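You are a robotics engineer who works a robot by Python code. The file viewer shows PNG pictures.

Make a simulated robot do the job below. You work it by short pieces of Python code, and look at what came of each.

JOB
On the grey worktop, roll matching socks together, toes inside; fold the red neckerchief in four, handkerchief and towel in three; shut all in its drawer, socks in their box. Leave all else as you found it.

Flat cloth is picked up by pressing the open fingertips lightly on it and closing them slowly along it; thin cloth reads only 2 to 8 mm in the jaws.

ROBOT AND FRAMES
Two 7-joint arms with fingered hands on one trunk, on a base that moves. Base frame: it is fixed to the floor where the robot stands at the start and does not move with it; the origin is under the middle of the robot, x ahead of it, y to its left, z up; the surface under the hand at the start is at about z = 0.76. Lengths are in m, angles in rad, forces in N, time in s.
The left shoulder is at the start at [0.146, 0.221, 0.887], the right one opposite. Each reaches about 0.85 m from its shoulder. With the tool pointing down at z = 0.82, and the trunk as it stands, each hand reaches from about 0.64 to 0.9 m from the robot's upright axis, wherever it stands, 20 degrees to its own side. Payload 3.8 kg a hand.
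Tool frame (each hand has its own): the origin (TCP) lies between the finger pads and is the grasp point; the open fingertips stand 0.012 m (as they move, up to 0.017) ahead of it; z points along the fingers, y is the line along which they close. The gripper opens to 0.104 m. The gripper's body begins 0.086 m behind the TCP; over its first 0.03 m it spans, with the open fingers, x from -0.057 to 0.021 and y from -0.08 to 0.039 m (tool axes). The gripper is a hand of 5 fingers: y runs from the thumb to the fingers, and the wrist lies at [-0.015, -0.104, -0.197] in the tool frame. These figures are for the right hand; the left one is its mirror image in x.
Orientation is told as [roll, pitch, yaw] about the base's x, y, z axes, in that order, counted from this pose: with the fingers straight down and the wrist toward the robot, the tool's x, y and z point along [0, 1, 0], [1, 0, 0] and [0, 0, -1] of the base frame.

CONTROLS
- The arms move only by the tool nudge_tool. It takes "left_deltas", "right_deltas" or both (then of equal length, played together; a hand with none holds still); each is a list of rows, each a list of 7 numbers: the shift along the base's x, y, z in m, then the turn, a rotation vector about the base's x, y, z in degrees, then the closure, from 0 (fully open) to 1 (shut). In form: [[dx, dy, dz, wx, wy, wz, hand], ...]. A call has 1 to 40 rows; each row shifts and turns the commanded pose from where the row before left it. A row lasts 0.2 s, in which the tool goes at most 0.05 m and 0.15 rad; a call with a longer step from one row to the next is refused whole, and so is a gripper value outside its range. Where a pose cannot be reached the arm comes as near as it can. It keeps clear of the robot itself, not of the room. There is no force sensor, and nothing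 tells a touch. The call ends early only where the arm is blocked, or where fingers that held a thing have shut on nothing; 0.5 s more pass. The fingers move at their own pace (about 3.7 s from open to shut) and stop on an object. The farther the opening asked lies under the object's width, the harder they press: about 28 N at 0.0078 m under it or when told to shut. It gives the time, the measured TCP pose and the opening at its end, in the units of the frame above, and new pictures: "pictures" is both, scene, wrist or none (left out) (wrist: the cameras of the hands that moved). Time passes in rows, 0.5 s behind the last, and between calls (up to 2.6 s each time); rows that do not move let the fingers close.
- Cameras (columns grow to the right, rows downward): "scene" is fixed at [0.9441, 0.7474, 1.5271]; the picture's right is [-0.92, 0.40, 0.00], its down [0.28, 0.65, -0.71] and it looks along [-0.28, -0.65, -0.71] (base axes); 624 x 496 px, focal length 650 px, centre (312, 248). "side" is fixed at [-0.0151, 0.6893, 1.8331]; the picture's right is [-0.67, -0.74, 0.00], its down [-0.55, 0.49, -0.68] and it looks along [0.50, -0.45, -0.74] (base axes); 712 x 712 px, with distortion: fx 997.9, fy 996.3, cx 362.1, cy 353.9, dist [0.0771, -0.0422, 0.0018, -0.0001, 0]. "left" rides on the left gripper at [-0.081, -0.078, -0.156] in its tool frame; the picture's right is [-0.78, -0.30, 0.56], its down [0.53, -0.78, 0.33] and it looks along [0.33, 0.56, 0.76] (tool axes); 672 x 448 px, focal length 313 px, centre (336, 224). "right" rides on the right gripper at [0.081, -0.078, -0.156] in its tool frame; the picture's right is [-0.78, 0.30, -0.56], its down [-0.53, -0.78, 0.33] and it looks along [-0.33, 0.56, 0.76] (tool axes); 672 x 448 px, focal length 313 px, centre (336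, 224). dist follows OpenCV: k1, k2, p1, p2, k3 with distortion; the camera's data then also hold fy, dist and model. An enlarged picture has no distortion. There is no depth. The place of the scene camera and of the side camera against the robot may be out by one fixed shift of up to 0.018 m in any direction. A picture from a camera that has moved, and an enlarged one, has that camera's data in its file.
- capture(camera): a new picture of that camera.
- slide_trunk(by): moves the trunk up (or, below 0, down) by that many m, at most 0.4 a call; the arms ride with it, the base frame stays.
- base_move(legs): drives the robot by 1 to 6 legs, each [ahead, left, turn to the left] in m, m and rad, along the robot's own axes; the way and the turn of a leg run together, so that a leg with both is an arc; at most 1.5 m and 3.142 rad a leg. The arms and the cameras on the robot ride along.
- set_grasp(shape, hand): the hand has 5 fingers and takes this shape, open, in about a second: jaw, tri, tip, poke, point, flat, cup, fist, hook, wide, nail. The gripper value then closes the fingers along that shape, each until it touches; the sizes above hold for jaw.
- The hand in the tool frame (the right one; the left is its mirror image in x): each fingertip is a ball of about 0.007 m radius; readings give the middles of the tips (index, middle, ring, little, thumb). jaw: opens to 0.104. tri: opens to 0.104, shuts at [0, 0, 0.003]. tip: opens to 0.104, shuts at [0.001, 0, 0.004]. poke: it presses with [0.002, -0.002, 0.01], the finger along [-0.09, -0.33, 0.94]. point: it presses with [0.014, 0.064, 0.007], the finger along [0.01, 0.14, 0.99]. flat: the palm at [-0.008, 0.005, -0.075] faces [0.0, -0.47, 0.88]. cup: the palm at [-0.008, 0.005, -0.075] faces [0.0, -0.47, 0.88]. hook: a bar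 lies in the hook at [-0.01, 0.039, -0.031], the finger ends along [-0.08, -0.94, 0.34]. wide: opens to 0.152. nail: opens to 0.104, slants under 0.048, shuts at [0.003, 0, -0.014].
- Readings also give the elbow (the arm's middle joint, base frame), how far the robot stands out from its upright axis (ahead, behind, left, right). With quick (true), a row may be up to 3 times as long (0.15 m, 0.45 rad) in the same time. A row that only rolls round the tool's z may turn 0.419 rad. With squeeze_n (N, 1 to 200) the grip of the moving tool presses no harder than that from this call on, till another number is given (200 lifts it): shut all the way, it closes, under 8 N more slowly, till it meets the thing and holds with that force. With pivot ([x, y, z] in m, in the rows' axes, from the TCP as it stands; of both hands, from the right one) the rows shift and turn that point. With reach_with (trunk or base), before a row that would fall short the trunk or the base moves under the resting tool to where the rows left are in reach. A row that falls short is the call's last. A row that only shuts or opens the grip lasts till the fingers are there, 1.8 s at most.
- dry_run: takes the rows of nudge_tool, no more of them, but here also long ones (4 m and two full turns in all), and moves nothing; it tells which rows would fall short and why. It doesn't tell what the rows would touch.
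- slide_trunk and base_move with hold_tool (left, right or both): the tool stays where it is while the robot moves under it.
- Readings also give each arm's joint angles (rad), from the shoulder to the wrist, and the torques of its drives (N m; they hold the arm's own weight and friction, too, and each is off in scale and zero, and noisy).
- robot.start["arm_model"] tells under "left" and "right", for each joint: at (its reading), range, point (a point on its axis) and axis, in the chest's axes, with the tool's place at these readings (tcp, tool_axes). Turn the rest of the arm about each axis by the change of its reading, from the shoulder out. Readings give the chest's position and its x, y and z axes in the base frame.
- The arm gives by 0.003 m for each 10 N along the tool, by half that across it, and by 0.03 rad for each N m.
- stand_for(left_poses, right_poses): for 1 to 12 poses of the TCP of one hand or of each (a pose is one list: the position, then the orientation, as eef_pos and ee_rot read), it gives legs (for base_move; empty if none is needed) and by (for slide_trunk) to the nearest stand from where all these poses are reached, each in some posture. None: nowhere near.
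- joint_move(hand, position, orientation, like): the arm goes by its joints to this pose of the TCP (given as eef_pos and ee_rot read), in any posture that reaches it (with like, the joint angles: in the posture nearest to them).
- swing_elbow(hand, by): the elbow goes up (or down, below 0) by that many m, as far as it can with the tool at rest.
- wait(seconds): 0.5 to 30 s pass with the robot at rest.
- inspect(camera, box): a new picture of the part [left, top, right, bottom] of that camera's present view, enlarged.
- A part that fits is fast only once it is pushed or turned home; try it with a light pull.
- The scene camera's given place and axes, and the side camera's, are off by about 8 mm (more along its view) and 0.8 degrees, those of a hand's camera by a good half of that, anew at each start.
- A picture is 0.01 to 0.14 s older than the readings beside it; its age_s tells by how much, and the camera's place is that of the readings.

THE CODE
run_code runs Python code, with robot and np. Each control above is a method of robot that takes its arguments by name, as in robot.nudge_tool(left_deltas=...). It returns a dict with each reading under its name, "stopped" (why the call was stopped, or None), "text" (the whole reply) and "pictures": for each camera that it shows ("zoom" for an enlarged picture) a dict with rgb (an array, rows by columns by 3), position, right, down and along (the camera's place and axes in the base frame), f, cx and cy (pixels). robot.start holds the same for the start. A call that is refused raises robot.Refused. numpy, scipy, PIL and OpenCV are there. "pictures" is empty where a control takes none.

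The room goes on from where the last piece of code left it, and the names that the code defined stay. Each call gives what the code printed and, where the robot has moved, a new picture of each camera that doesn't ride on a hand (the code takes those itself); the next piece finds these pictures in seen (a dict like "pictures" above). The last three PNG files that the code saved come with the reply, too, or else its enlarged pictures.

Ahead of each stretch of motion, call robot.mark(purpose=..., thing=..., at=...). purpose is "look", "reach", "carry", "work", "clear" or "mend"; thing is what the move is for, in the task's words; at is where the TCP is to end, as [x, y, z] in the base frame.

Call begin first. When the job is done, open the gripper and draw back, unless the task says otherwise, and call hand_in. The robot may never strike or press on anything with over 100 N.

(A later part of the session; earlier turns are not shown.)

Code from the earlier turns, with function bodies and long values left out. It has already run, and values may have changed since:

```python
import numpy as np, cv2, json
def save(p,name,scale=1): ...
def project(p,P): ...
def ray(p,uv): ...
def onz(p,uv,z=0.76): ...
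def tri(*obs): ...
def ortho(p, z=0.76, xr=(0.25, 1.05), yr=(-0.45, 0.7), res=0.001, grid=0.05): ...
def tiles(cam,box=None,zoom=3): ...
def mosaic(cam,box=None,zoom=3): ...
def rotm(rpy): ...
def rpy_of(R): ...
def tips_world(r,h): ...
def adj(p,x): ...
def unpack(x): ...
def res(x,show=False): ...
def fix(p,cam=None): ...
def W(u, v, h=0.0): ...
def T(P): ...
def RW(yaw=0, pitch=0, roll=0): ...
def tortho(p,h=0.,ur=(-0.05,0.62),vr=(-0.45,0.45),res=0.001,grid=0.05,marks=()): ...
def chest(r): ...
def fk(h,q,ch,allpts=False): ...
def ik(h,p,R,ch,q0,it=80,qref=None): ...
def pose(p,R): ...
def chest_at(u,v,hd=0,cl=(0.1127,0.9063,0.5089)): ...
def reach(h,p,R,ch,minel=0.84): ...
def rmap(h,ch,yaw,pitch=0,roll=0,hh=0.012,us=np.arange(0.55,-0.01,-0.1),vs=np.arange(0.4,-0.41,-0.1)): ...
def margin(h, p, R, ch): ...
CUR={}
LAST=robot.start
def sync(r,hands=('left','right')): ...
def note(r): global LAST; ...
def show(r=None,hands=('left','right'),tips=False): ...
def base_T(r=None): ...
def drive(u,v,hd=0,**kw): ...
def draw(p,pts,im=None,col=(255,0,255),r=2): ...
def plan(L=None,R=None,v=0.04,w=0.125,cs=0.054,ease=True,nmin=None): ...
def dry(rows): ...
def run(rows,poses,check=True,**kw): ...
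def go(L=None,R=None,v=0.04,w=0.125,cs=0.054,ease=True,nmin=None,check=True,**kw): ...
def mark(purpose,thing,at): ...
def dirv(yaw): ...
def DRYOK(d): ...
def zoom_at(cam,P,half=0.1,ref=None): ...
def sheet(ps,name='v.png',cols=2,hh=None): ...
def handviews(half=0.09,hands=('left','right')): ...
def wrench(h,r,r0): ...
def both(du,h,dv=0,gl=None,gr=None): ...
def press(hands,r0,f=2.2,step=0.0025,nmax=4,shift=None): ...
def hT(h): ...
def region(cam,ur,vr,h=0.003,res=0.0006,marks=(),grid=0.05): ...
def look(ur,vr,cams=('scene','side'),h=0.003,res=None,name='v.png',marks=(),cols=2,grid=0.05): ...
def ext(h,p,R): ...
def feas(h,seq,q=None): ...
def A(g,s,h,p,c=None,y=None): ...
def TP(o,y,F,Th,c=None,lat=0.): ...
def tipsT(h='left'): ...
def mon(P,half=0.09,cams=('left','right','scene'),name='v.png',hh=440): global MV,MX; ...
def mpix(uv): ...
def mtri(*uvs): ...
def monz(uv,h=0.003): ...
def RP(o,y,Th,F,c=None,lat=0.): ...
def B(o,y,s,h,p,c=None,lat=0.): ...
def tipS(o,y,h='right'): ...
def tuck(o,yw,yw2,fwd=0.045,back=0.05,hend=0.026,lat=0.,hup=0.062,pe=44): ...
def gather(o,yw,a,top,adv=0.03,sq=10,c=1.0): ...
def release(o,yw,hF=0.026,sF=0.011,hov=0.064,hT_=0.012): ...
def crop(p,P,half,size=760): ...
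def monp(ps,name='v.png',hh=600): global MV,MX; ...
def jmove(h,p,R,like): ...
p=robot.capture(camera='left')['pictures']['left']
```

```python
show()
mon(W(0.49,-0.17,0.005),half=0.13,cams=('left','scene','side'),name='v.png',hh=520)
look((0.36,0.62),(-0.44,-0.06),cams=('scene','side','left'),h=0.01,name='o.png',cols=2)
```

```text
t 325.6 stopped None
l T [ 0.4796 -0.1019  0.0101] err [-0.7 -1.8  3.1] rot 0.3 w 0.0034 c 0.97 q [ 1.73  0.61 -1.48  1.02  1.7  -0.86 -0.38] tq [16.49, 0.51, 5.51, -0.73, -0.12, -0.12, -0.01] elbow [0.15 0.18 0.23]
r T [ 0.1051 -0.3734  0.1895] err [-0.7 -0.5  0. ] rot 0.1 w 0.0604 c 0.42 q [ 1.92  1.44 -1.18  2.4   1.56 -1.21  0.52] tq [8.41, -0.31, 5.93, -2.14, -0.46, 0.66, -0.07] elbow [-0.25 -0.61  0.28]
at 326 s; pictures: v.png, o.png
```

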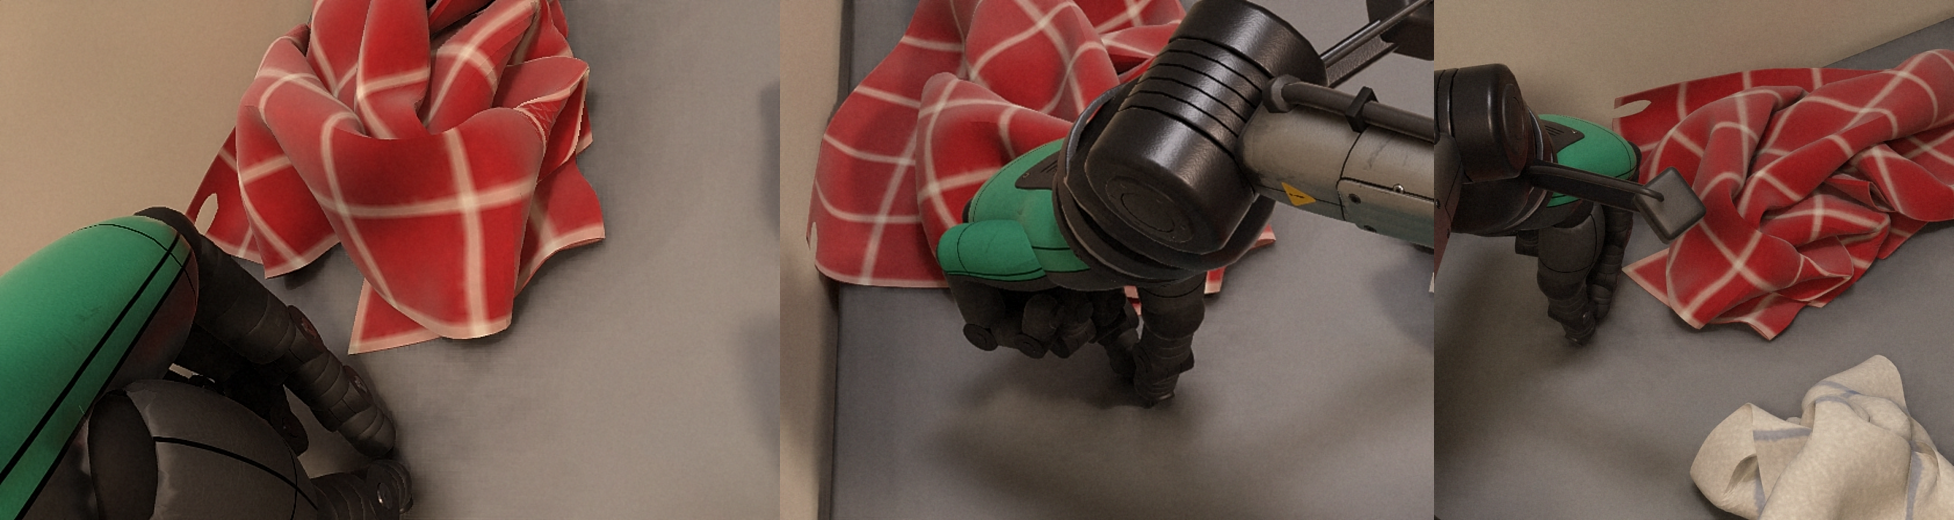

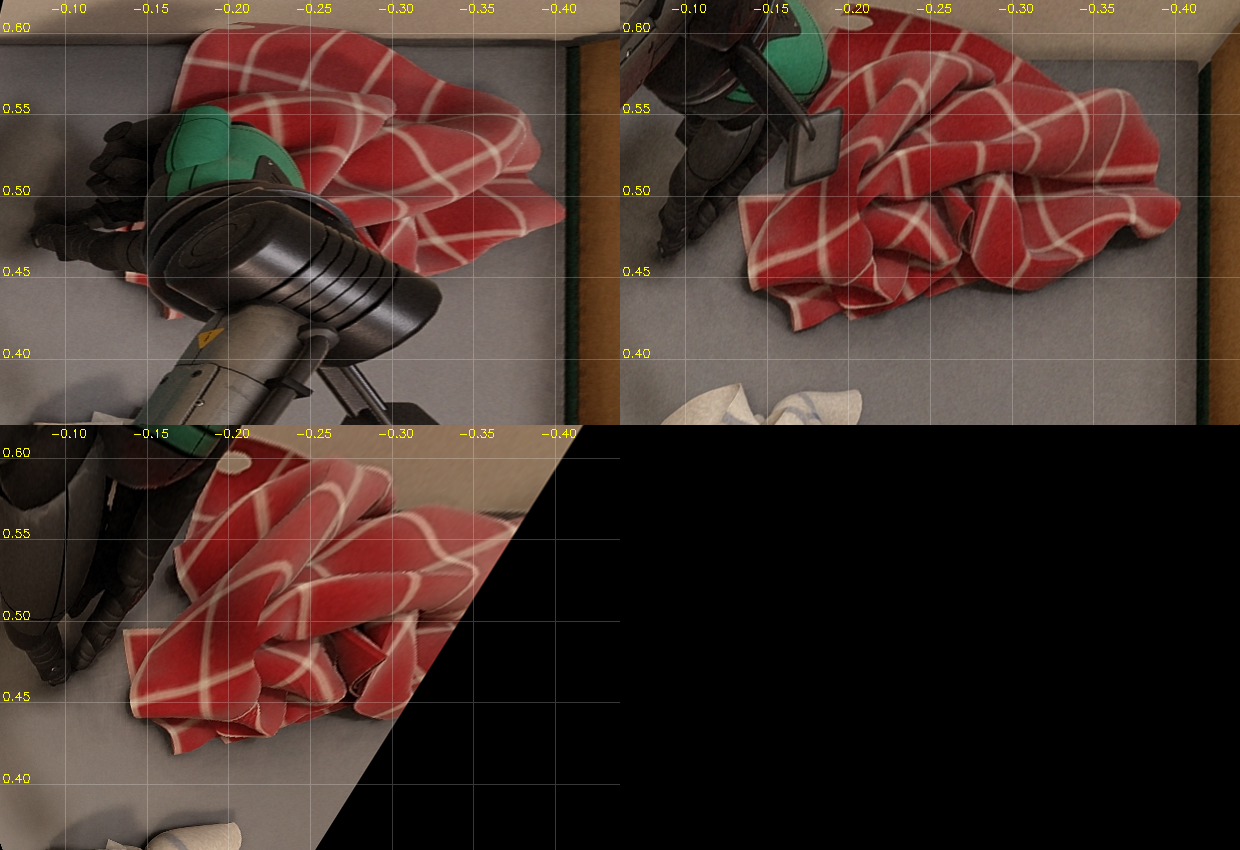

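```python
mon(W(0.46,-0.165,0.015),half=0.06,cams=('left','side','right'),name='v.png',hh=600)
look((0.0,0.45),(-0.44,0.03),cams=('scene','side'),h=0.01,name='o.png',cols=2)
```

```text
at 326 s; pictures: o.png
```

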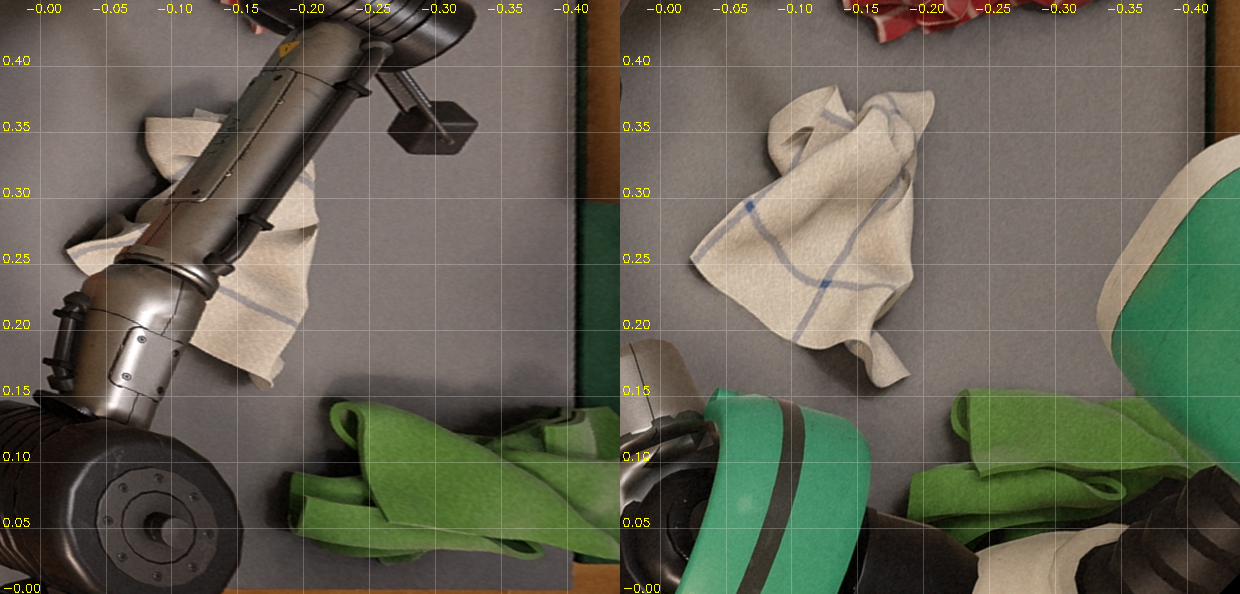

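```python
mon(W(0.46,-0.165,0.015),half=0.06,cams=('left','side'),name='v.png',hh=560)
p=robot.capture(camera='right')['pictures']['right']; save(p['rgb'],'r.png')
print(tipsT('left').round(3))
```

```text
[[ 0.484 -0.11   0.007]
 [ 0.484 -0.092  0.057]
 [ 0.495 -0.08   0.065]
 [ 0.503 -0.073  0.072]
 [ 0.475 -0.094  0.007]]
at 326 s; pictures: v.png, r.png
```

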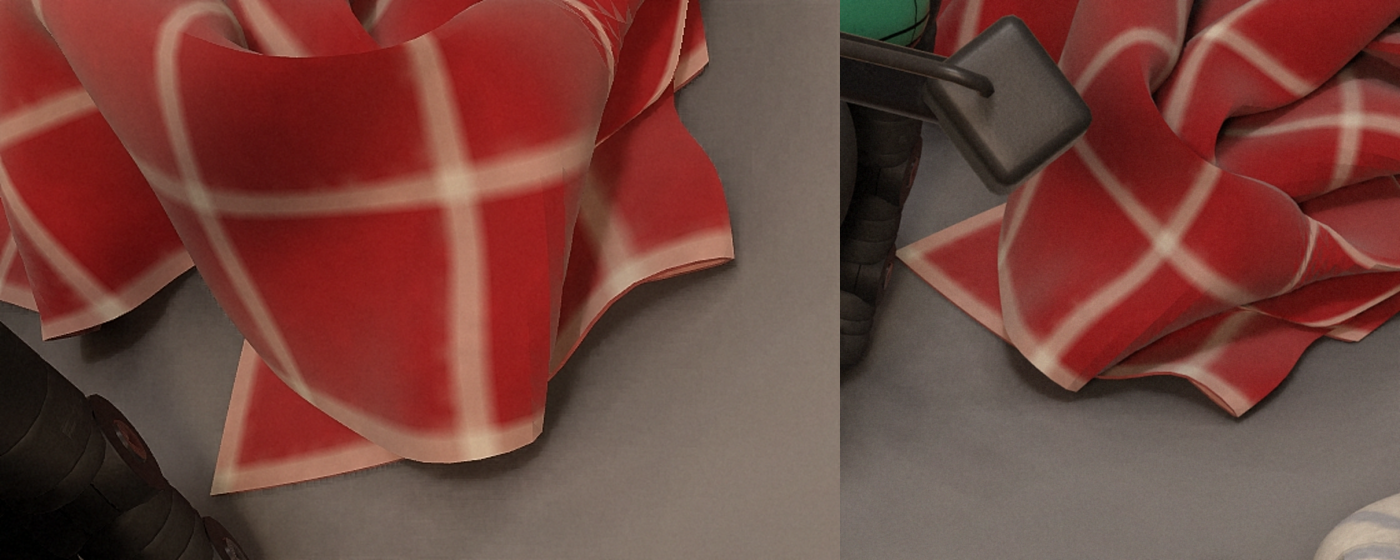

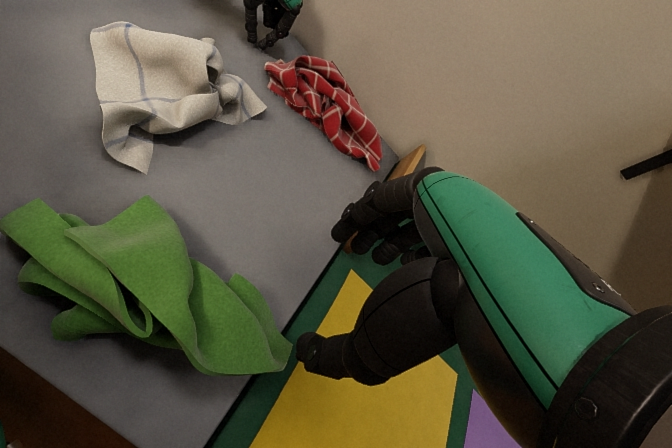

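```python
for nm,a,b in [('cross',(457,185),(1166,245)),('hemline',(478,448),(1045,360)),('F',(541,433),(1076,391)),('C',(212,493),(896,255)),('B',(733,259),(1239,416)),('cross2',(200,196),(1080,135)),('hem2',(303,388),(1003,255))]:
    X,e=mtri(a,b); print(nm,X.round(4),np.round(e,4))
mon(W(0.27,-0.13,0.01),half=0.15,cams=('right','side'),name='v.png',hh=560)
```

```text
cross [ 0.4411 -0.1626  0.0406] [0.0007 0.0007]
hemline [ 0.4439 -0.1361  0.0197] [0.0008 0.0008]
F [ 0.4394 -0.1411  0.0122] [0.0008 0.0008]
C [ 0.508  -0.1394 -0.0025] [0.0022 0.0022]
B [ 0.4188 -0.1676  0.008 ] [0.0003 0.0003]
cross2 [ 0.4809 -0.1666  0.0413] [0.0004 0.0004]
hem2 [ 0.4639 -0.139   0.0325] [0.0016 0.0016]
at 326 s; pictures: v.png
```

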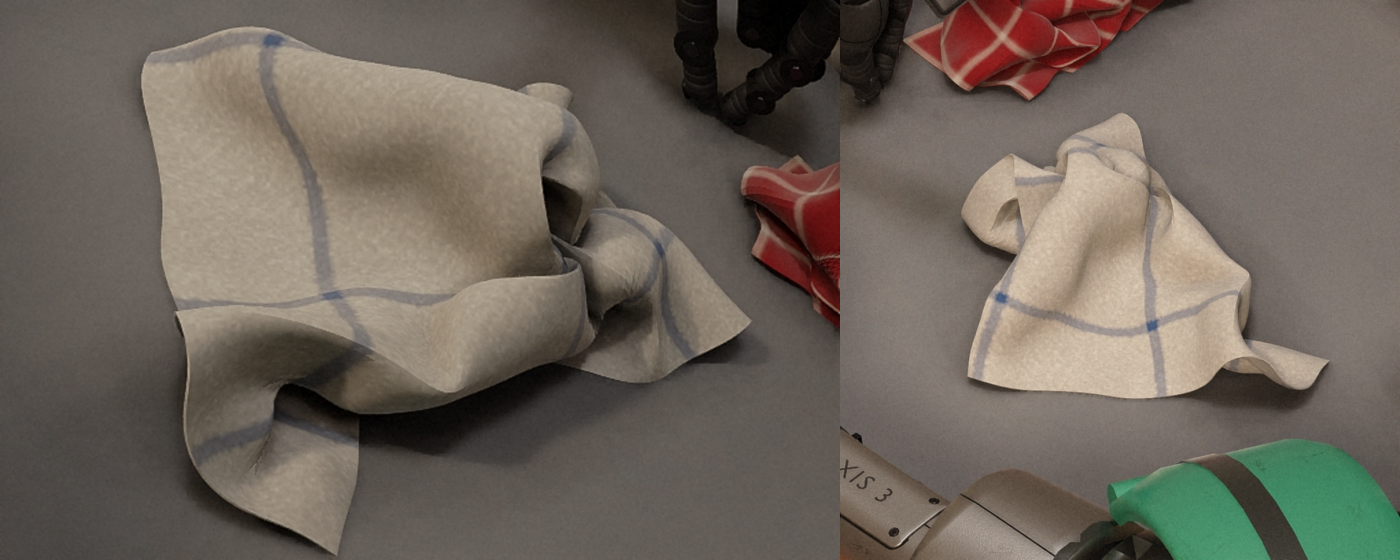

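```python
mark('reach','red neckerchief',W(0.448,-0.158,0.021))
go(L=[(W(0.468,-0.105,0.045),RW(-40,2,0),0.72),(W(0.452,-0.145,0.062),RW(-20,2,0),0.45),(W(0.448,-0.158,0.021),RW(-15,2,0),0.42)],v=0.025,cs=0.07,squeeze_n=12)
show(hands=('left',))
print(tipsT('left').round(3))
mon(W(0.45,-0.16,0.015),half=0.08,cams=('left','side','right'),name='v.png',hh=420)
```

```text
t 328.4 stopped None
l T [ 0.4471 -0.1585  0.0206] err [-1.  -0.3 -0.4] rot 0.2 w 0.0623 c 0.42 q [ 1.9   0.52 -1.75  1.33  1.06 -0.99  1.03] tq [19.43, -0.59, 8.04, -1.87, -0.58, 0.25, 0.1] elbow [0.16 0.16 0.26]
[[ 0.483 -0.168  0.017]
 [ 0.444 -0.149  0.067]
 [ 0.445 -0.132  0.075]
 [ 0.447 -0.121  0.083]
 [ 0.411 -0.148  0.017]]
at 328 s; pictures: scene, side, v.png
```

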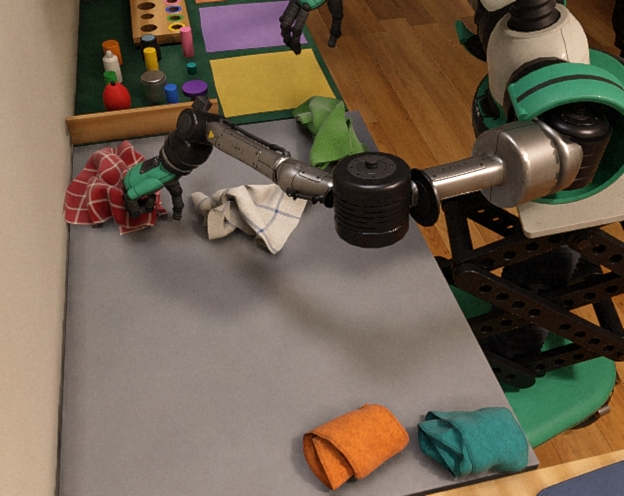

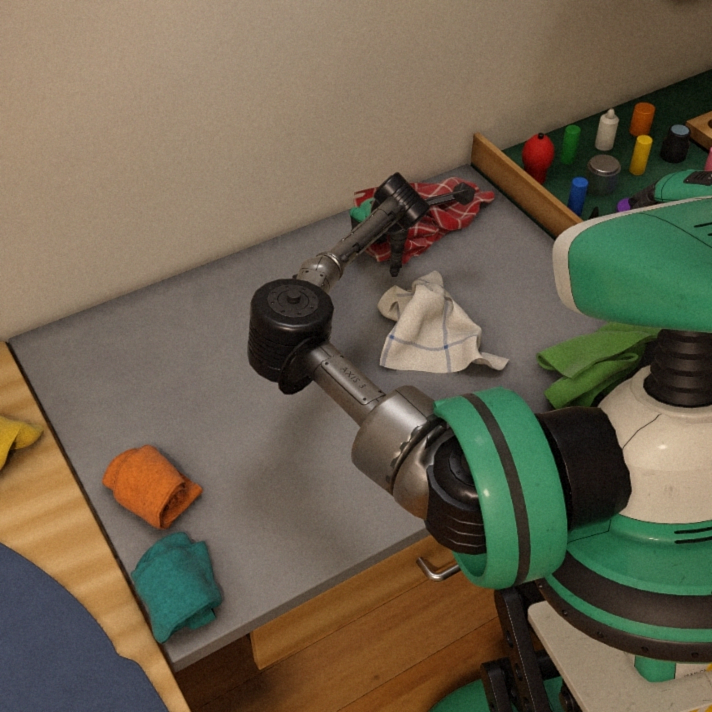

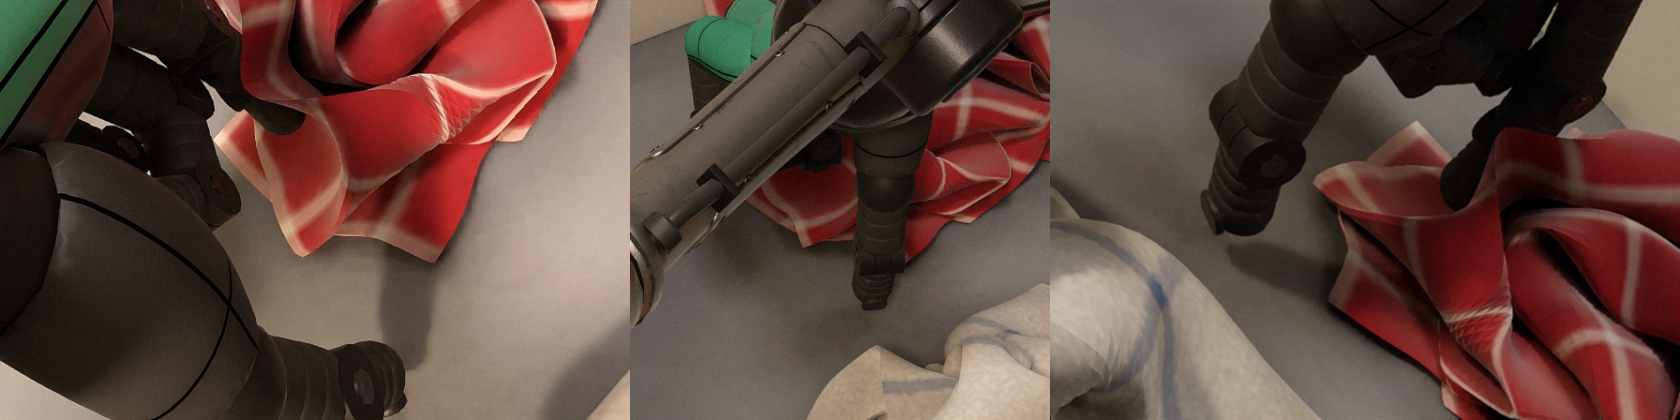

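```python
go(L=[(W(0.452,-0.159,0.0185),None,1.0)],cs=0.06,squeeze_n=12)
mark('carry','red neckerchief',W(0.45,0.12,0.05))
go(L=[(W(0.452,-0.15,0.04),None,None),(W(0.452,-0.11,0.055),RW(-22,2,0),None)],v=0.025)
show(hands=('left',))
mon(W(0.47,-0.15,0.015),half=0.12,cams=('left','scene','right'),name='v.png',hh=420)
```

```text
STOPPED stopped in row 4 (left hand): the held thing left the tool; the commanded pose is now the measured one
Traceback (most recent call last):
  File "code104", line 3, in <module>
    go(L=[(W(0.452,-0.15,0.04),None,None),(W(0.452,-0.11,0.055),RW(-22,2,0),None)],v=0.025)
    ~~^^^^^^^^^^^^^^^^^^^^^^^^^^^^^^^^^^^^^^^^^^^^^^^^^^^^^^^^^^^^^^^^^^^^^^^^^^^^^^^^^^^^^
  File "code13", line 48, in go
    return run(*plan(L,R,v,w,cs,ease,nmin),check=check,**kw)
  File "code13", line 45, in run
    print('STOPPED',r['stopped']); sync(r,list(rows)); raise RuntimeError('stopped')
                                                       ^^^^^^^^^^^^^^^^^^^^^^^^^^^^^
RuntimeError: stopped
at 334 s; pictures: scene, side
```

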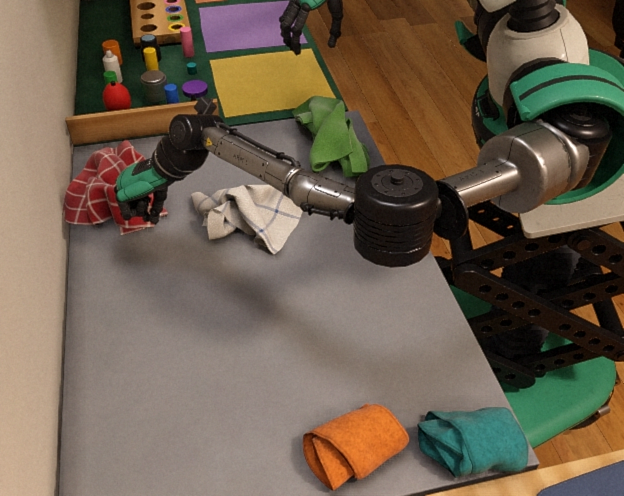

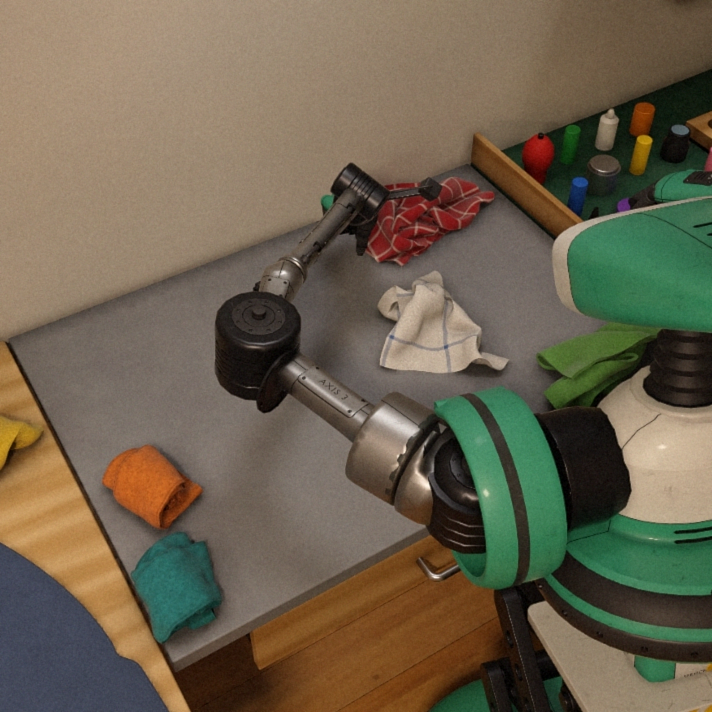

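```python
show(hands=('left',))
print(LAST['text'][:1500])
mon(W(0.46,-0.155,0.015),half=0.08,cams=('left','scene','right'),name='v.png',hh=420)
```

```text
t 334.5 stopped stopped in row 4 (left hand): the held thing left the tool; the commanded pose is now the measured one
l T [ 0.4516 -0.1105  0.0547] err [0. 0. 0.] rot 0.0 w 0.0 c 1.00 q [ 1.96  0.68 -1.72  1.42  1.19 -0.95  0.77] tq [18.92, -0.87, 8.86, -1.63, -0.34, 0.49, 0.08] elbow [0.15 0.2  0.28]
time: 334.5
left_eef_pos: [0.8779, -0.1039, 0.8137]
left_ee_rot: [0.002, -0.035, -0.564]
left_grip_width: 0.0
left_shape: tip
left_fingertips: [[-0.0012, 0.0059, 0.0055], [0.0089, -0.0048, -0.048], [0.0254, -0.007, -0.0558], [0.0362, -0.0073, -0.0624], [0.0, -0.0049, 0.0039]]
left_joint angles: [1.958, 0.684, -1.719, 1.419, 1.19, -0.949, 0.771]
left_joint torques: [18.92, -0.87, 8.86, -1.63, -0.34, 0.49, 0.08]
left_elbow: [0.6371, 0.257, 1.034]
right_eef_pos: [0.4907, -0.3009, 0.9484]
right_ee_rot: [-0.002, -0.087, 0.07]
right_grip_width: 0.0604
right_shape: jaw
right_fingertips: [[0.0062, 0.0371, 0.0035], [-0.011, 0.037, 0.0043], [-0.0278, 0.0376, -0.0002], [-0.0425, 0.0387, -0.0117], [0.0001, -0.0383, 0.0035]]
right_joint angles: [1.925, 1.438, -1.173, 2.403, 1.56, -1.215, 0.517]
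right_joint torques: [8.48, -0.32, 6.04, -2.29, -0.47, 0.65, -0.09]
right_elbow: [0.0939, -0.47, 1.0331]
left joints allow a turn about the tool's z of: [1.396, -1.571]
trunk travel left (down, up): [-0.114, 0.343]
robot x, y, heading: [0.1689, 0.055, -0.444]
stands out: [0.75, 0.38, 0.46, 0.58]
chest position: [0.2178, 0.0323, 1.0301]
chest axes: [[0.8618, -0.4081, -0.3011], [0.428, 0.9038, 0.0], [0.2721, -0.1289, 0.9536]]
stopped in row 4 (left hand): the held thing left the tool; the commanded pose is now the measured one
at 334 s; pictures: v.png
```

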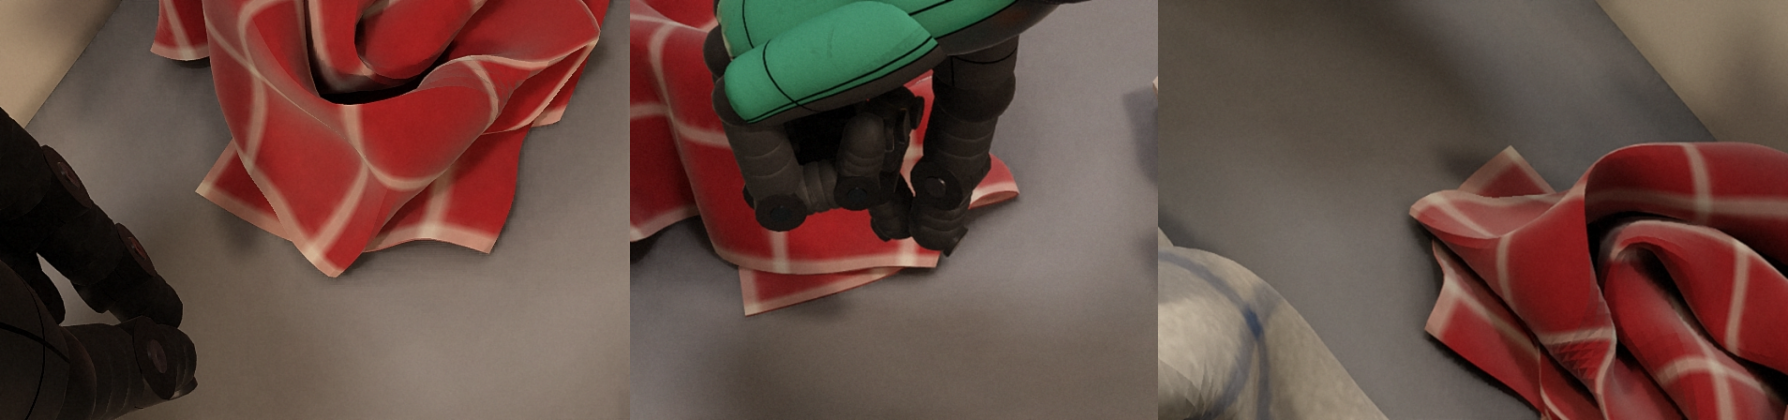

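```python
mark('mend','red neckerchief: press on it and draw it into the open',W(0.47,-0.19,0.018))
r=robot.set_grasp(shape='jaw',hand='left'); note(r); CUR['left'][2]=0.0
r0=go(L=[(W(0.468,-0.18,0.068),RW(-30,1,0),0.35),(W(0.47,-0.19,0.026),RW(-30,1,0),0.5)],v=0.025,cs=0.07,squeeze_n=200)
r=press(['left'],r0,f=2.5,step=0.004,nmax=4)
show(hands=('left',))
mon(W(0.47,-0.17,0.015),half=0.1,cams=('left','scene','right'),name='v.png',hh=420)
```

```text
{'left': (np.float64(0.022), 0.022, np.float64(1.1))}
{'left': (np.float64(0.018), 0.0191, np.float64(3.0))}
t 340.0 stopped None
l T [ 0.4697 -0.1901  0.0191] err [-0.3 -0.   1.1] rot 0.2 w 0.0236 c 0.50 q [ 1.86  0.4  -1.69  1.07  1.29 -0.86  0.55] tq [19.19, -1.15, 7.18, -1.53, -0.29, 0.41, 0.05] elbow [0.17 0.12 0.25]
at 340 s; pictures: scene, side, v.png
```

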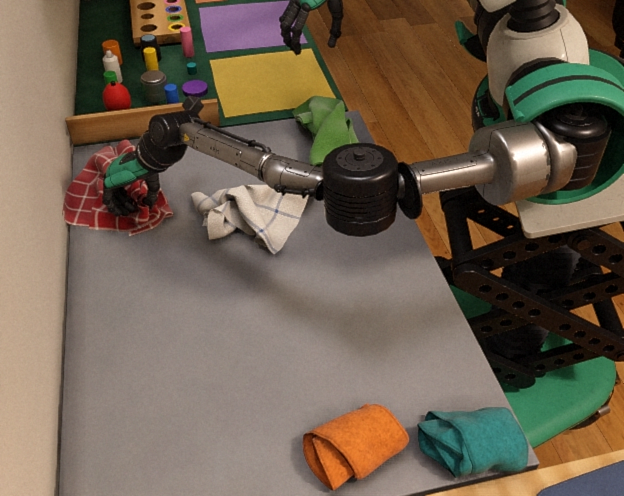

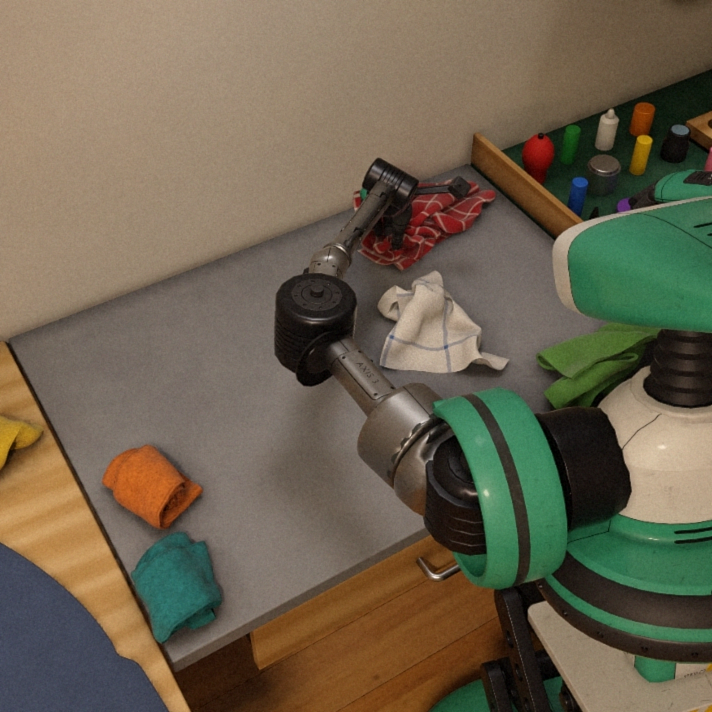

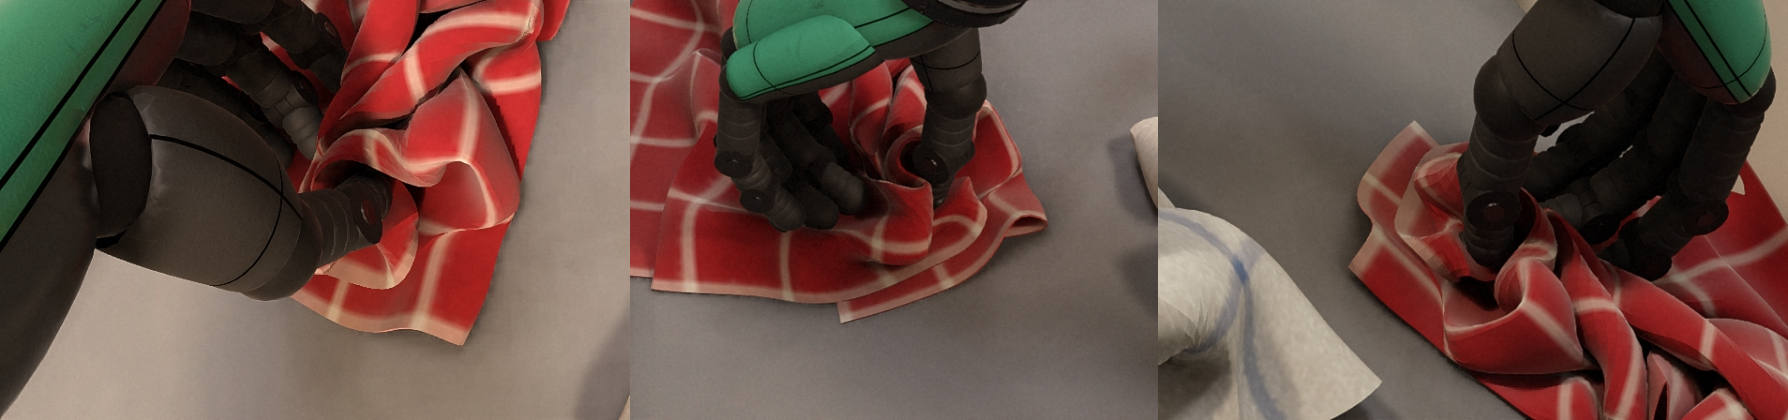

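```python
print(LAST['left_fingertips'],LAST['left_grip_width'],LAST['left_shape']); print(tipsT('left').round(3)); print(LAST['text'][-400:])
```

```text
[[-0.0056, 0.0303, 0.0036], [0.011, 0.0132, 0.0046], [0.0277, 0.016, 0.0003], [0.0426, 0.0185, -0.0123], [-0.0002, -0.0141, 0.0022]] 0.0236 jaw
[[ 0.493 -0.21   0.016]
 [ 0.487 -0.187  0.015]
 [ 0.497 -0.174  0.019]
 [ 0.507 -0.162  0.032]
 [ 0.457 -0.183  0.017]]
, 0.05, 5.96, -2.19, -0.48, 0.7, -0.1]
right_elbow: [0.0939, -0.47, 1.0331]
left joints allow a turn about the tool's z of: [0.698, -1.222]
trunk travel left (down, up): [-0.114, 0.343]
robot x, y, heading: [0.1689, 0.055, -0.444]
stands out: [0.8, 0.38, 0.38, 0.58]
chest position: [0.2178, 0.0323, 1.0299]
chest axes: [[0.8619, -0.408, -0.3012], [0.4279, 0.9038, 0.0001], [0.2722, -0.1289, 0.9536]]
at 340 s; pictures: none, as the robot has not moved
```

```python
mark('carry','red neckerchief',W(0.29,0.12,0.017))
go(L=[(W(0.47,-0.15,0.0165),RW(-30,1,0),None),(W(0.455,0.0,0.0165),RW(-15,1,0),None)],v=0.03)
show(hands=('left',))
mon(W(0.47,-0.05,0.015),half=0.2,cams=('left','scene','right'),name='v.png',hh=420)
```

```text
t 342.4 stopped None
l T [ 0.4547 -0.0004  0.0169] err [-0.4 -0.3  0.4] rot 0.1 w 0.0236 c 0.50 q [ 1.9   0.93 -1.74  1.52  1.14 -0.9   0.78] tq [15.38, -0.72, 7.55, -1.58, -0.28, 0.03, 0.01] elbow [0.12 0.27 0.26]
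at 343 s; pictures: scene, side, v.png
```

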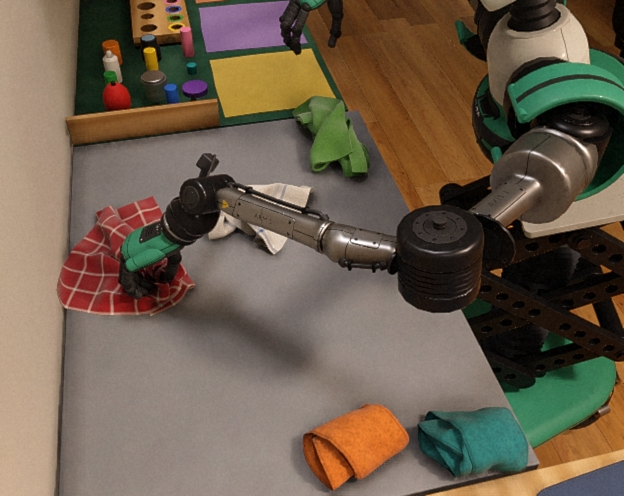

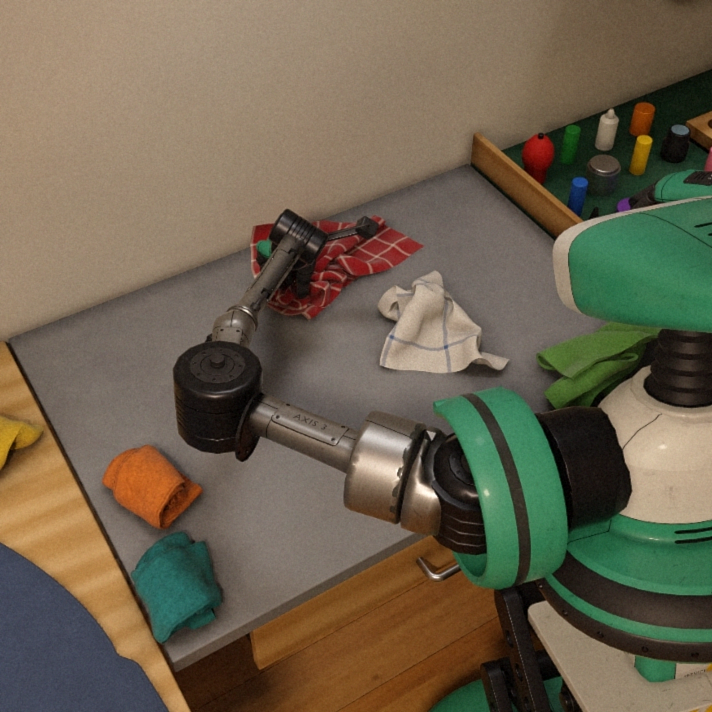

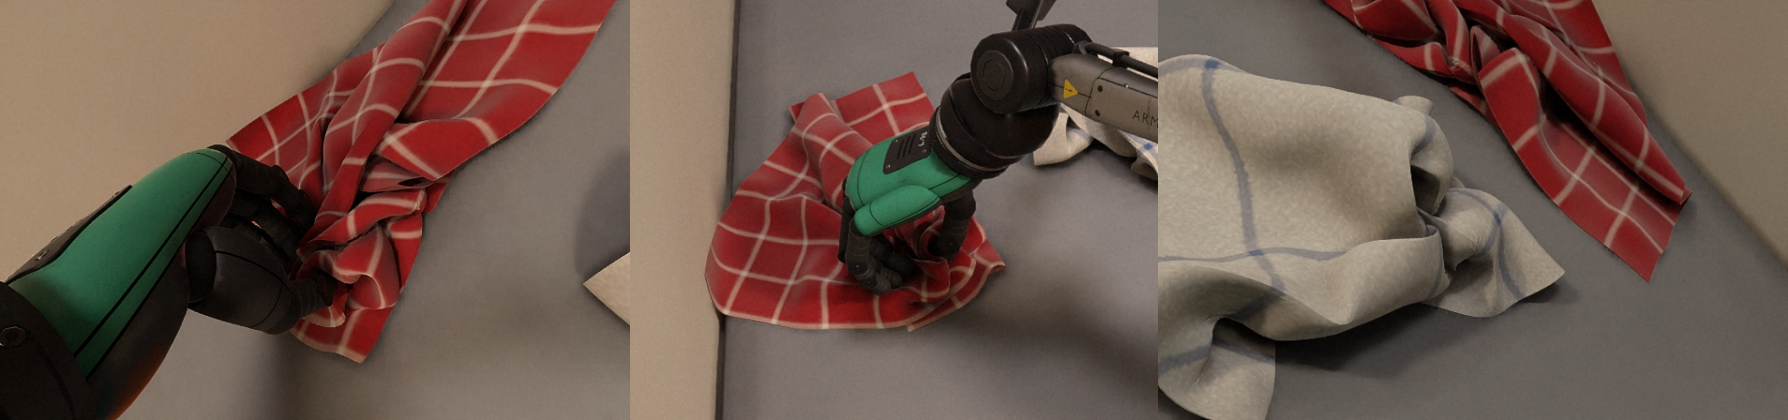

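```python
r0=go(L=[(W(0.39,0.085,0.016),RW(5,1,0),None),(W(0.27,0.125,0.016),RW(30,1,0),None)],
   R=[(W(0.19,-0.25,0.13),RW(15,3,0),0.42),(W(0.262,-0.165,0.04),RW(15,1,0),0.42)],v=0.035)
show()
look((0.1,0.6),(-0.3,0.35),cams=('scene','side'),h=0.005,name='o.png',cols=2)
mon(W(0.3,0.12,0.015),half=0.2,cams=('left','right'),name='v.png',hh=480)
```

```text
t 345.2 stopped None
l T [0.2696 0.125  0.0168] err [-0.4  0.   0.8] rot 0.2 w 0.0239 c 0.50 q [ 1.9   1.45 -1.75  2.33  0.8  -1.54  1.73] tq [7.95, -1.01, 5.83, -0.88, -0.13, -0.34, -0.03] elbow [0.01 0.37 0.25]
r T [ 0.2616 -0.1652  0.0397] err [-0.4 -0.1 -0.3] rot 0.2 w 0.0604 c 0.42 q [ 1.76  0.47 -1.51  1.86  0.94 -1.18  0.96] tq [15.74, -0.07, 7.92, 0.92, -0.76, 0.41, -0.05] elbow [-0.01 -0.49  0.23]
at 345 s; pictures: scene, side, o.png, v.png
```

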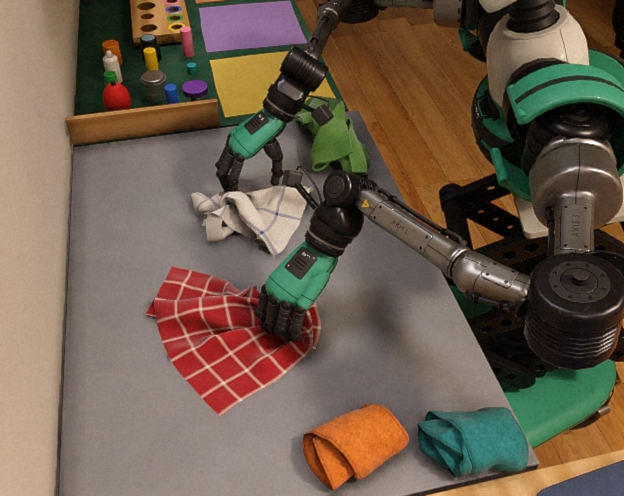

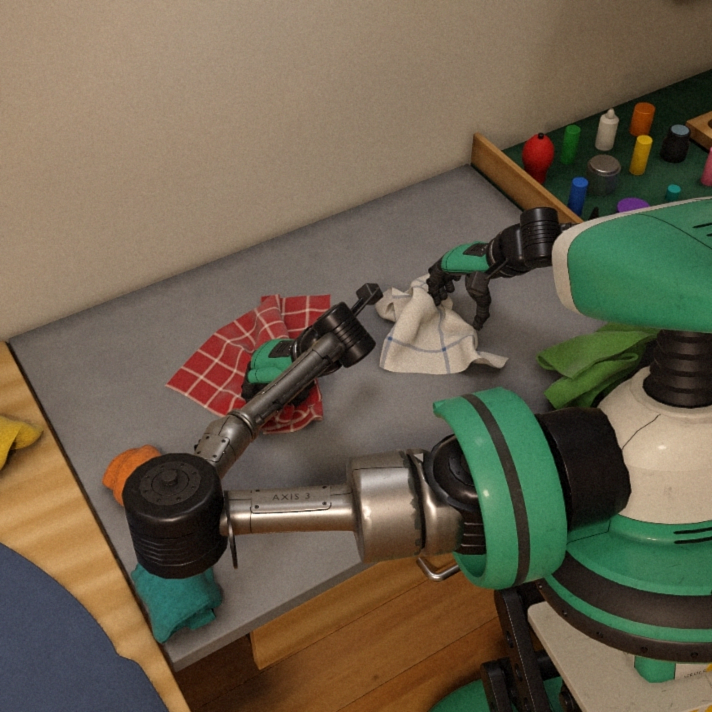

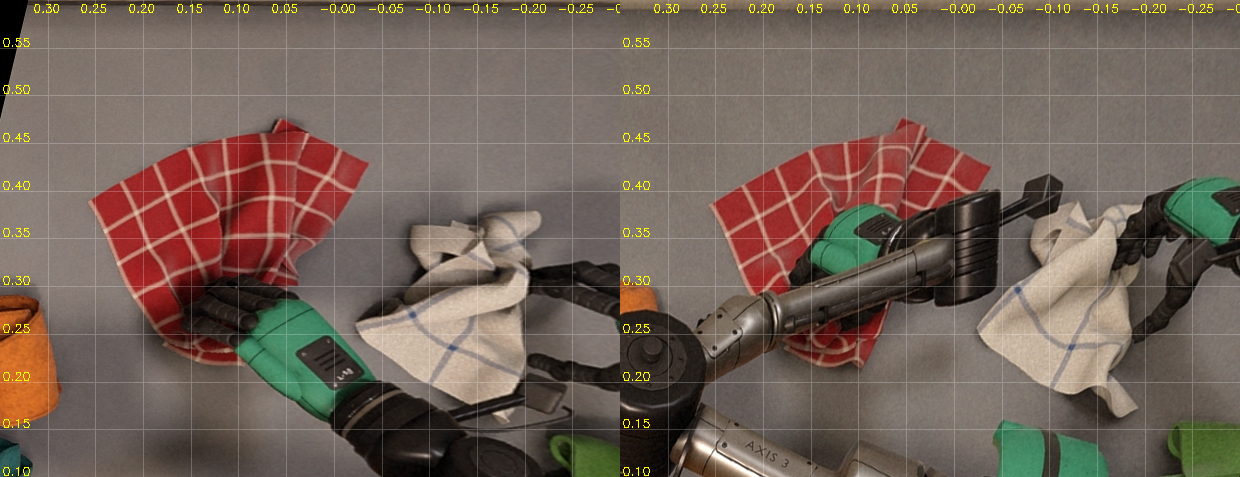

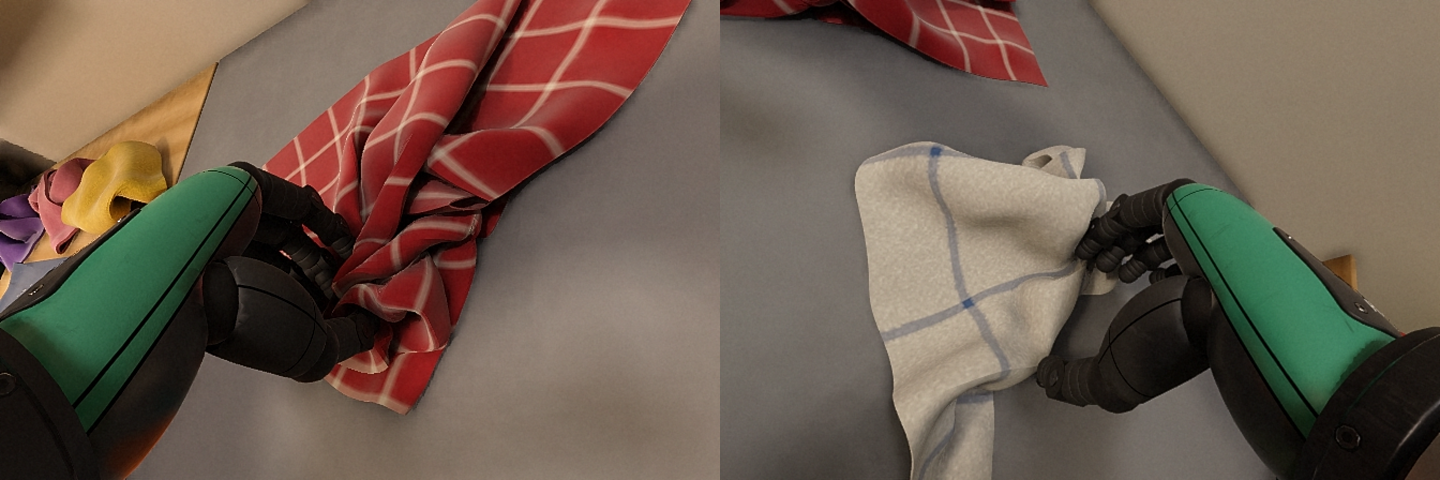

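```python
mark('reach','handkerchief',W(0.262,-0.138,0.012))
r0=LAST
r=go(R=[(W(0.262,-0.142,0.032),None,None),(W(0.262,-0.138,0.014),None,None)],v=0.02,squeeze_n=200)
print(wrench('right',r,r0).round(1)); show(hands=('right',))
if T(np.array(r['right_eef_pos']))[2]<0.0148: r=press(['right'],r,f=1.8,step=0.003,nmax=2)
mon(W(0.26,-0.14,0.015),half=0.15,cams=('right','scene'),name='v.png',hh=420)
```

```text
[ 0.7 -0.2  0.4]
t 346.3 stopped None
r T [ 0.2619 -0.1378  0.0143] err [-0.   0.2  0.3] rot 0.2 w 0.0604 c 0.42 q [ 1.71  0.39 -1.54  1.81  0.87 -1.18  1.01] tq [15.63, -0.12, 7.47, 1.32, -0.63, 0.43, -0.06] elbow [ 0.   -0.47  0.21]
{'right': (np.float64(0.011), 0.0132, np.float64(2.8))}
at 347 s; pictures: scene, side, v.png
```

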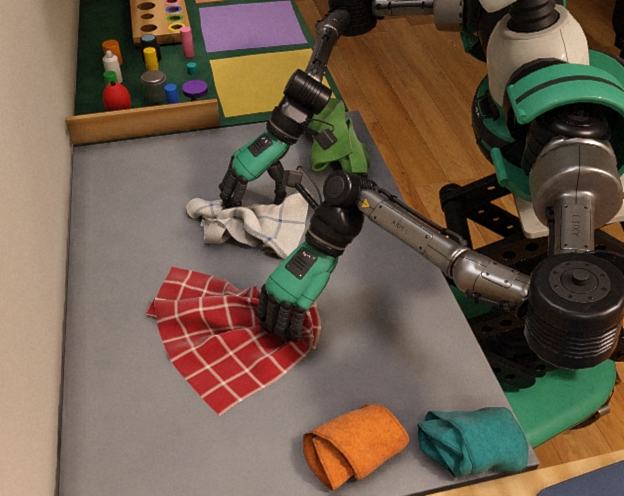

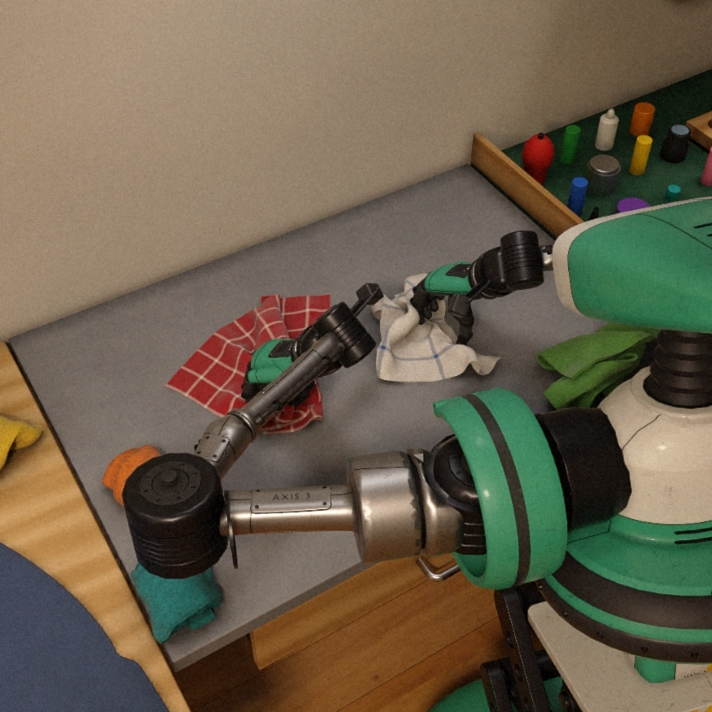

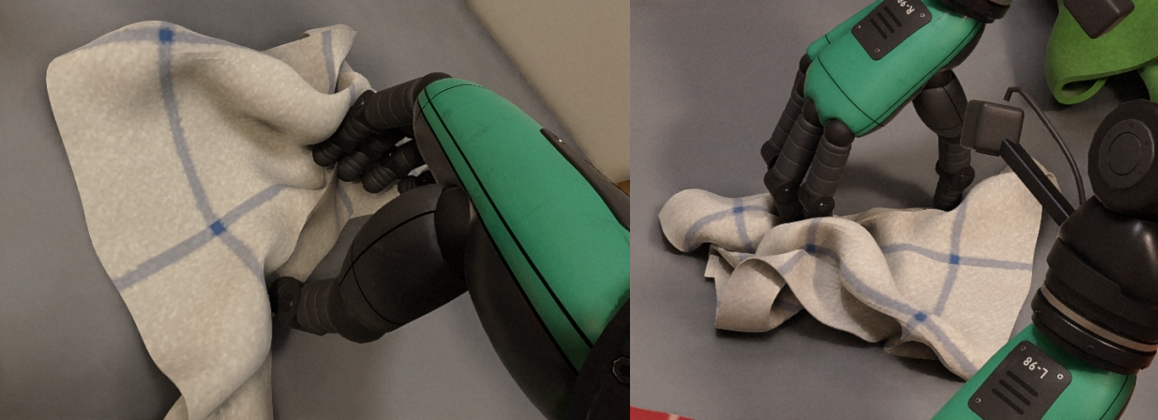

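```python
mark('carry','handkerchief (aside, to make room)',W(0.295,-0.31,0.0105))
go(L=[(W(0.25,0.122,0.016),None,None),(W(0.215,0.115,0.016),RW(25,1,0),None)],
   R=[(W(0.278,-0.20,0.0105),None,None),(W(0.295,-0.31,0.0105),RW(15,1,0),None)],v=0.03)
show()
look((0.05,0.55),(-0.43,0.35),cams=('scene','side'),h=0.005,name='o.png',cols=2)
```

```text
DRY: left hand would fall short: row 7 (row 7: joint 4 at its end (1 is at the shoulder); short by 0.006 m and 0.017 rad; the last pose is in reach with the trunk moved by 0.05 m; with reach_with the robot looks for a place from which the rows are in reach)
left fingertips at the last pose, as now bent (base frame): [[0.715, 0.162, 0.771], [0.695, 0.174, 0.771], [0.693, 0.191, 0.775], [0.691, 0.206, 0.787], [0.67, 0.156, 0.772]]
right fingertips at the last pose, as now bent (base frame): [[0.724, -0.263, 0.766], [0.726, -0.28, 0.766], [0.728, -0.297, 0.77], [0.731, -0.312, 0.782], [0.65, -0.276, 0.766]]
Traceback (most recent call last):
  File "code111", line 2, in <module>
    go(L=[(W(0.25,0.122,0.016),None,None),(W(0.215,0.115,0.016),RW(25,1,0),None)],
    ~~^^^^^^^^^^^^^^^^^^^^^^^^^^^^^^^^^^^^^^^^^^^^^^^^^^^^^^^^^^^^^^^^^^^^^^^^^^^^
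  File "code13", line 48, in go
    return run(*plan(L,R,v,w,cs,ease,nmin),check=check,**kw)
  File "code13", line 39, in run
    if not DRYOK(d): print('DRY:',tx[:700]); raise RuntimeError('dry run short')
                                             ^^^^^^^^^^^^^^^^^^^^^^^^^^^^^^^^^^^
RuntimeError: dry run short
at 347 s; pictures: scene, side
```

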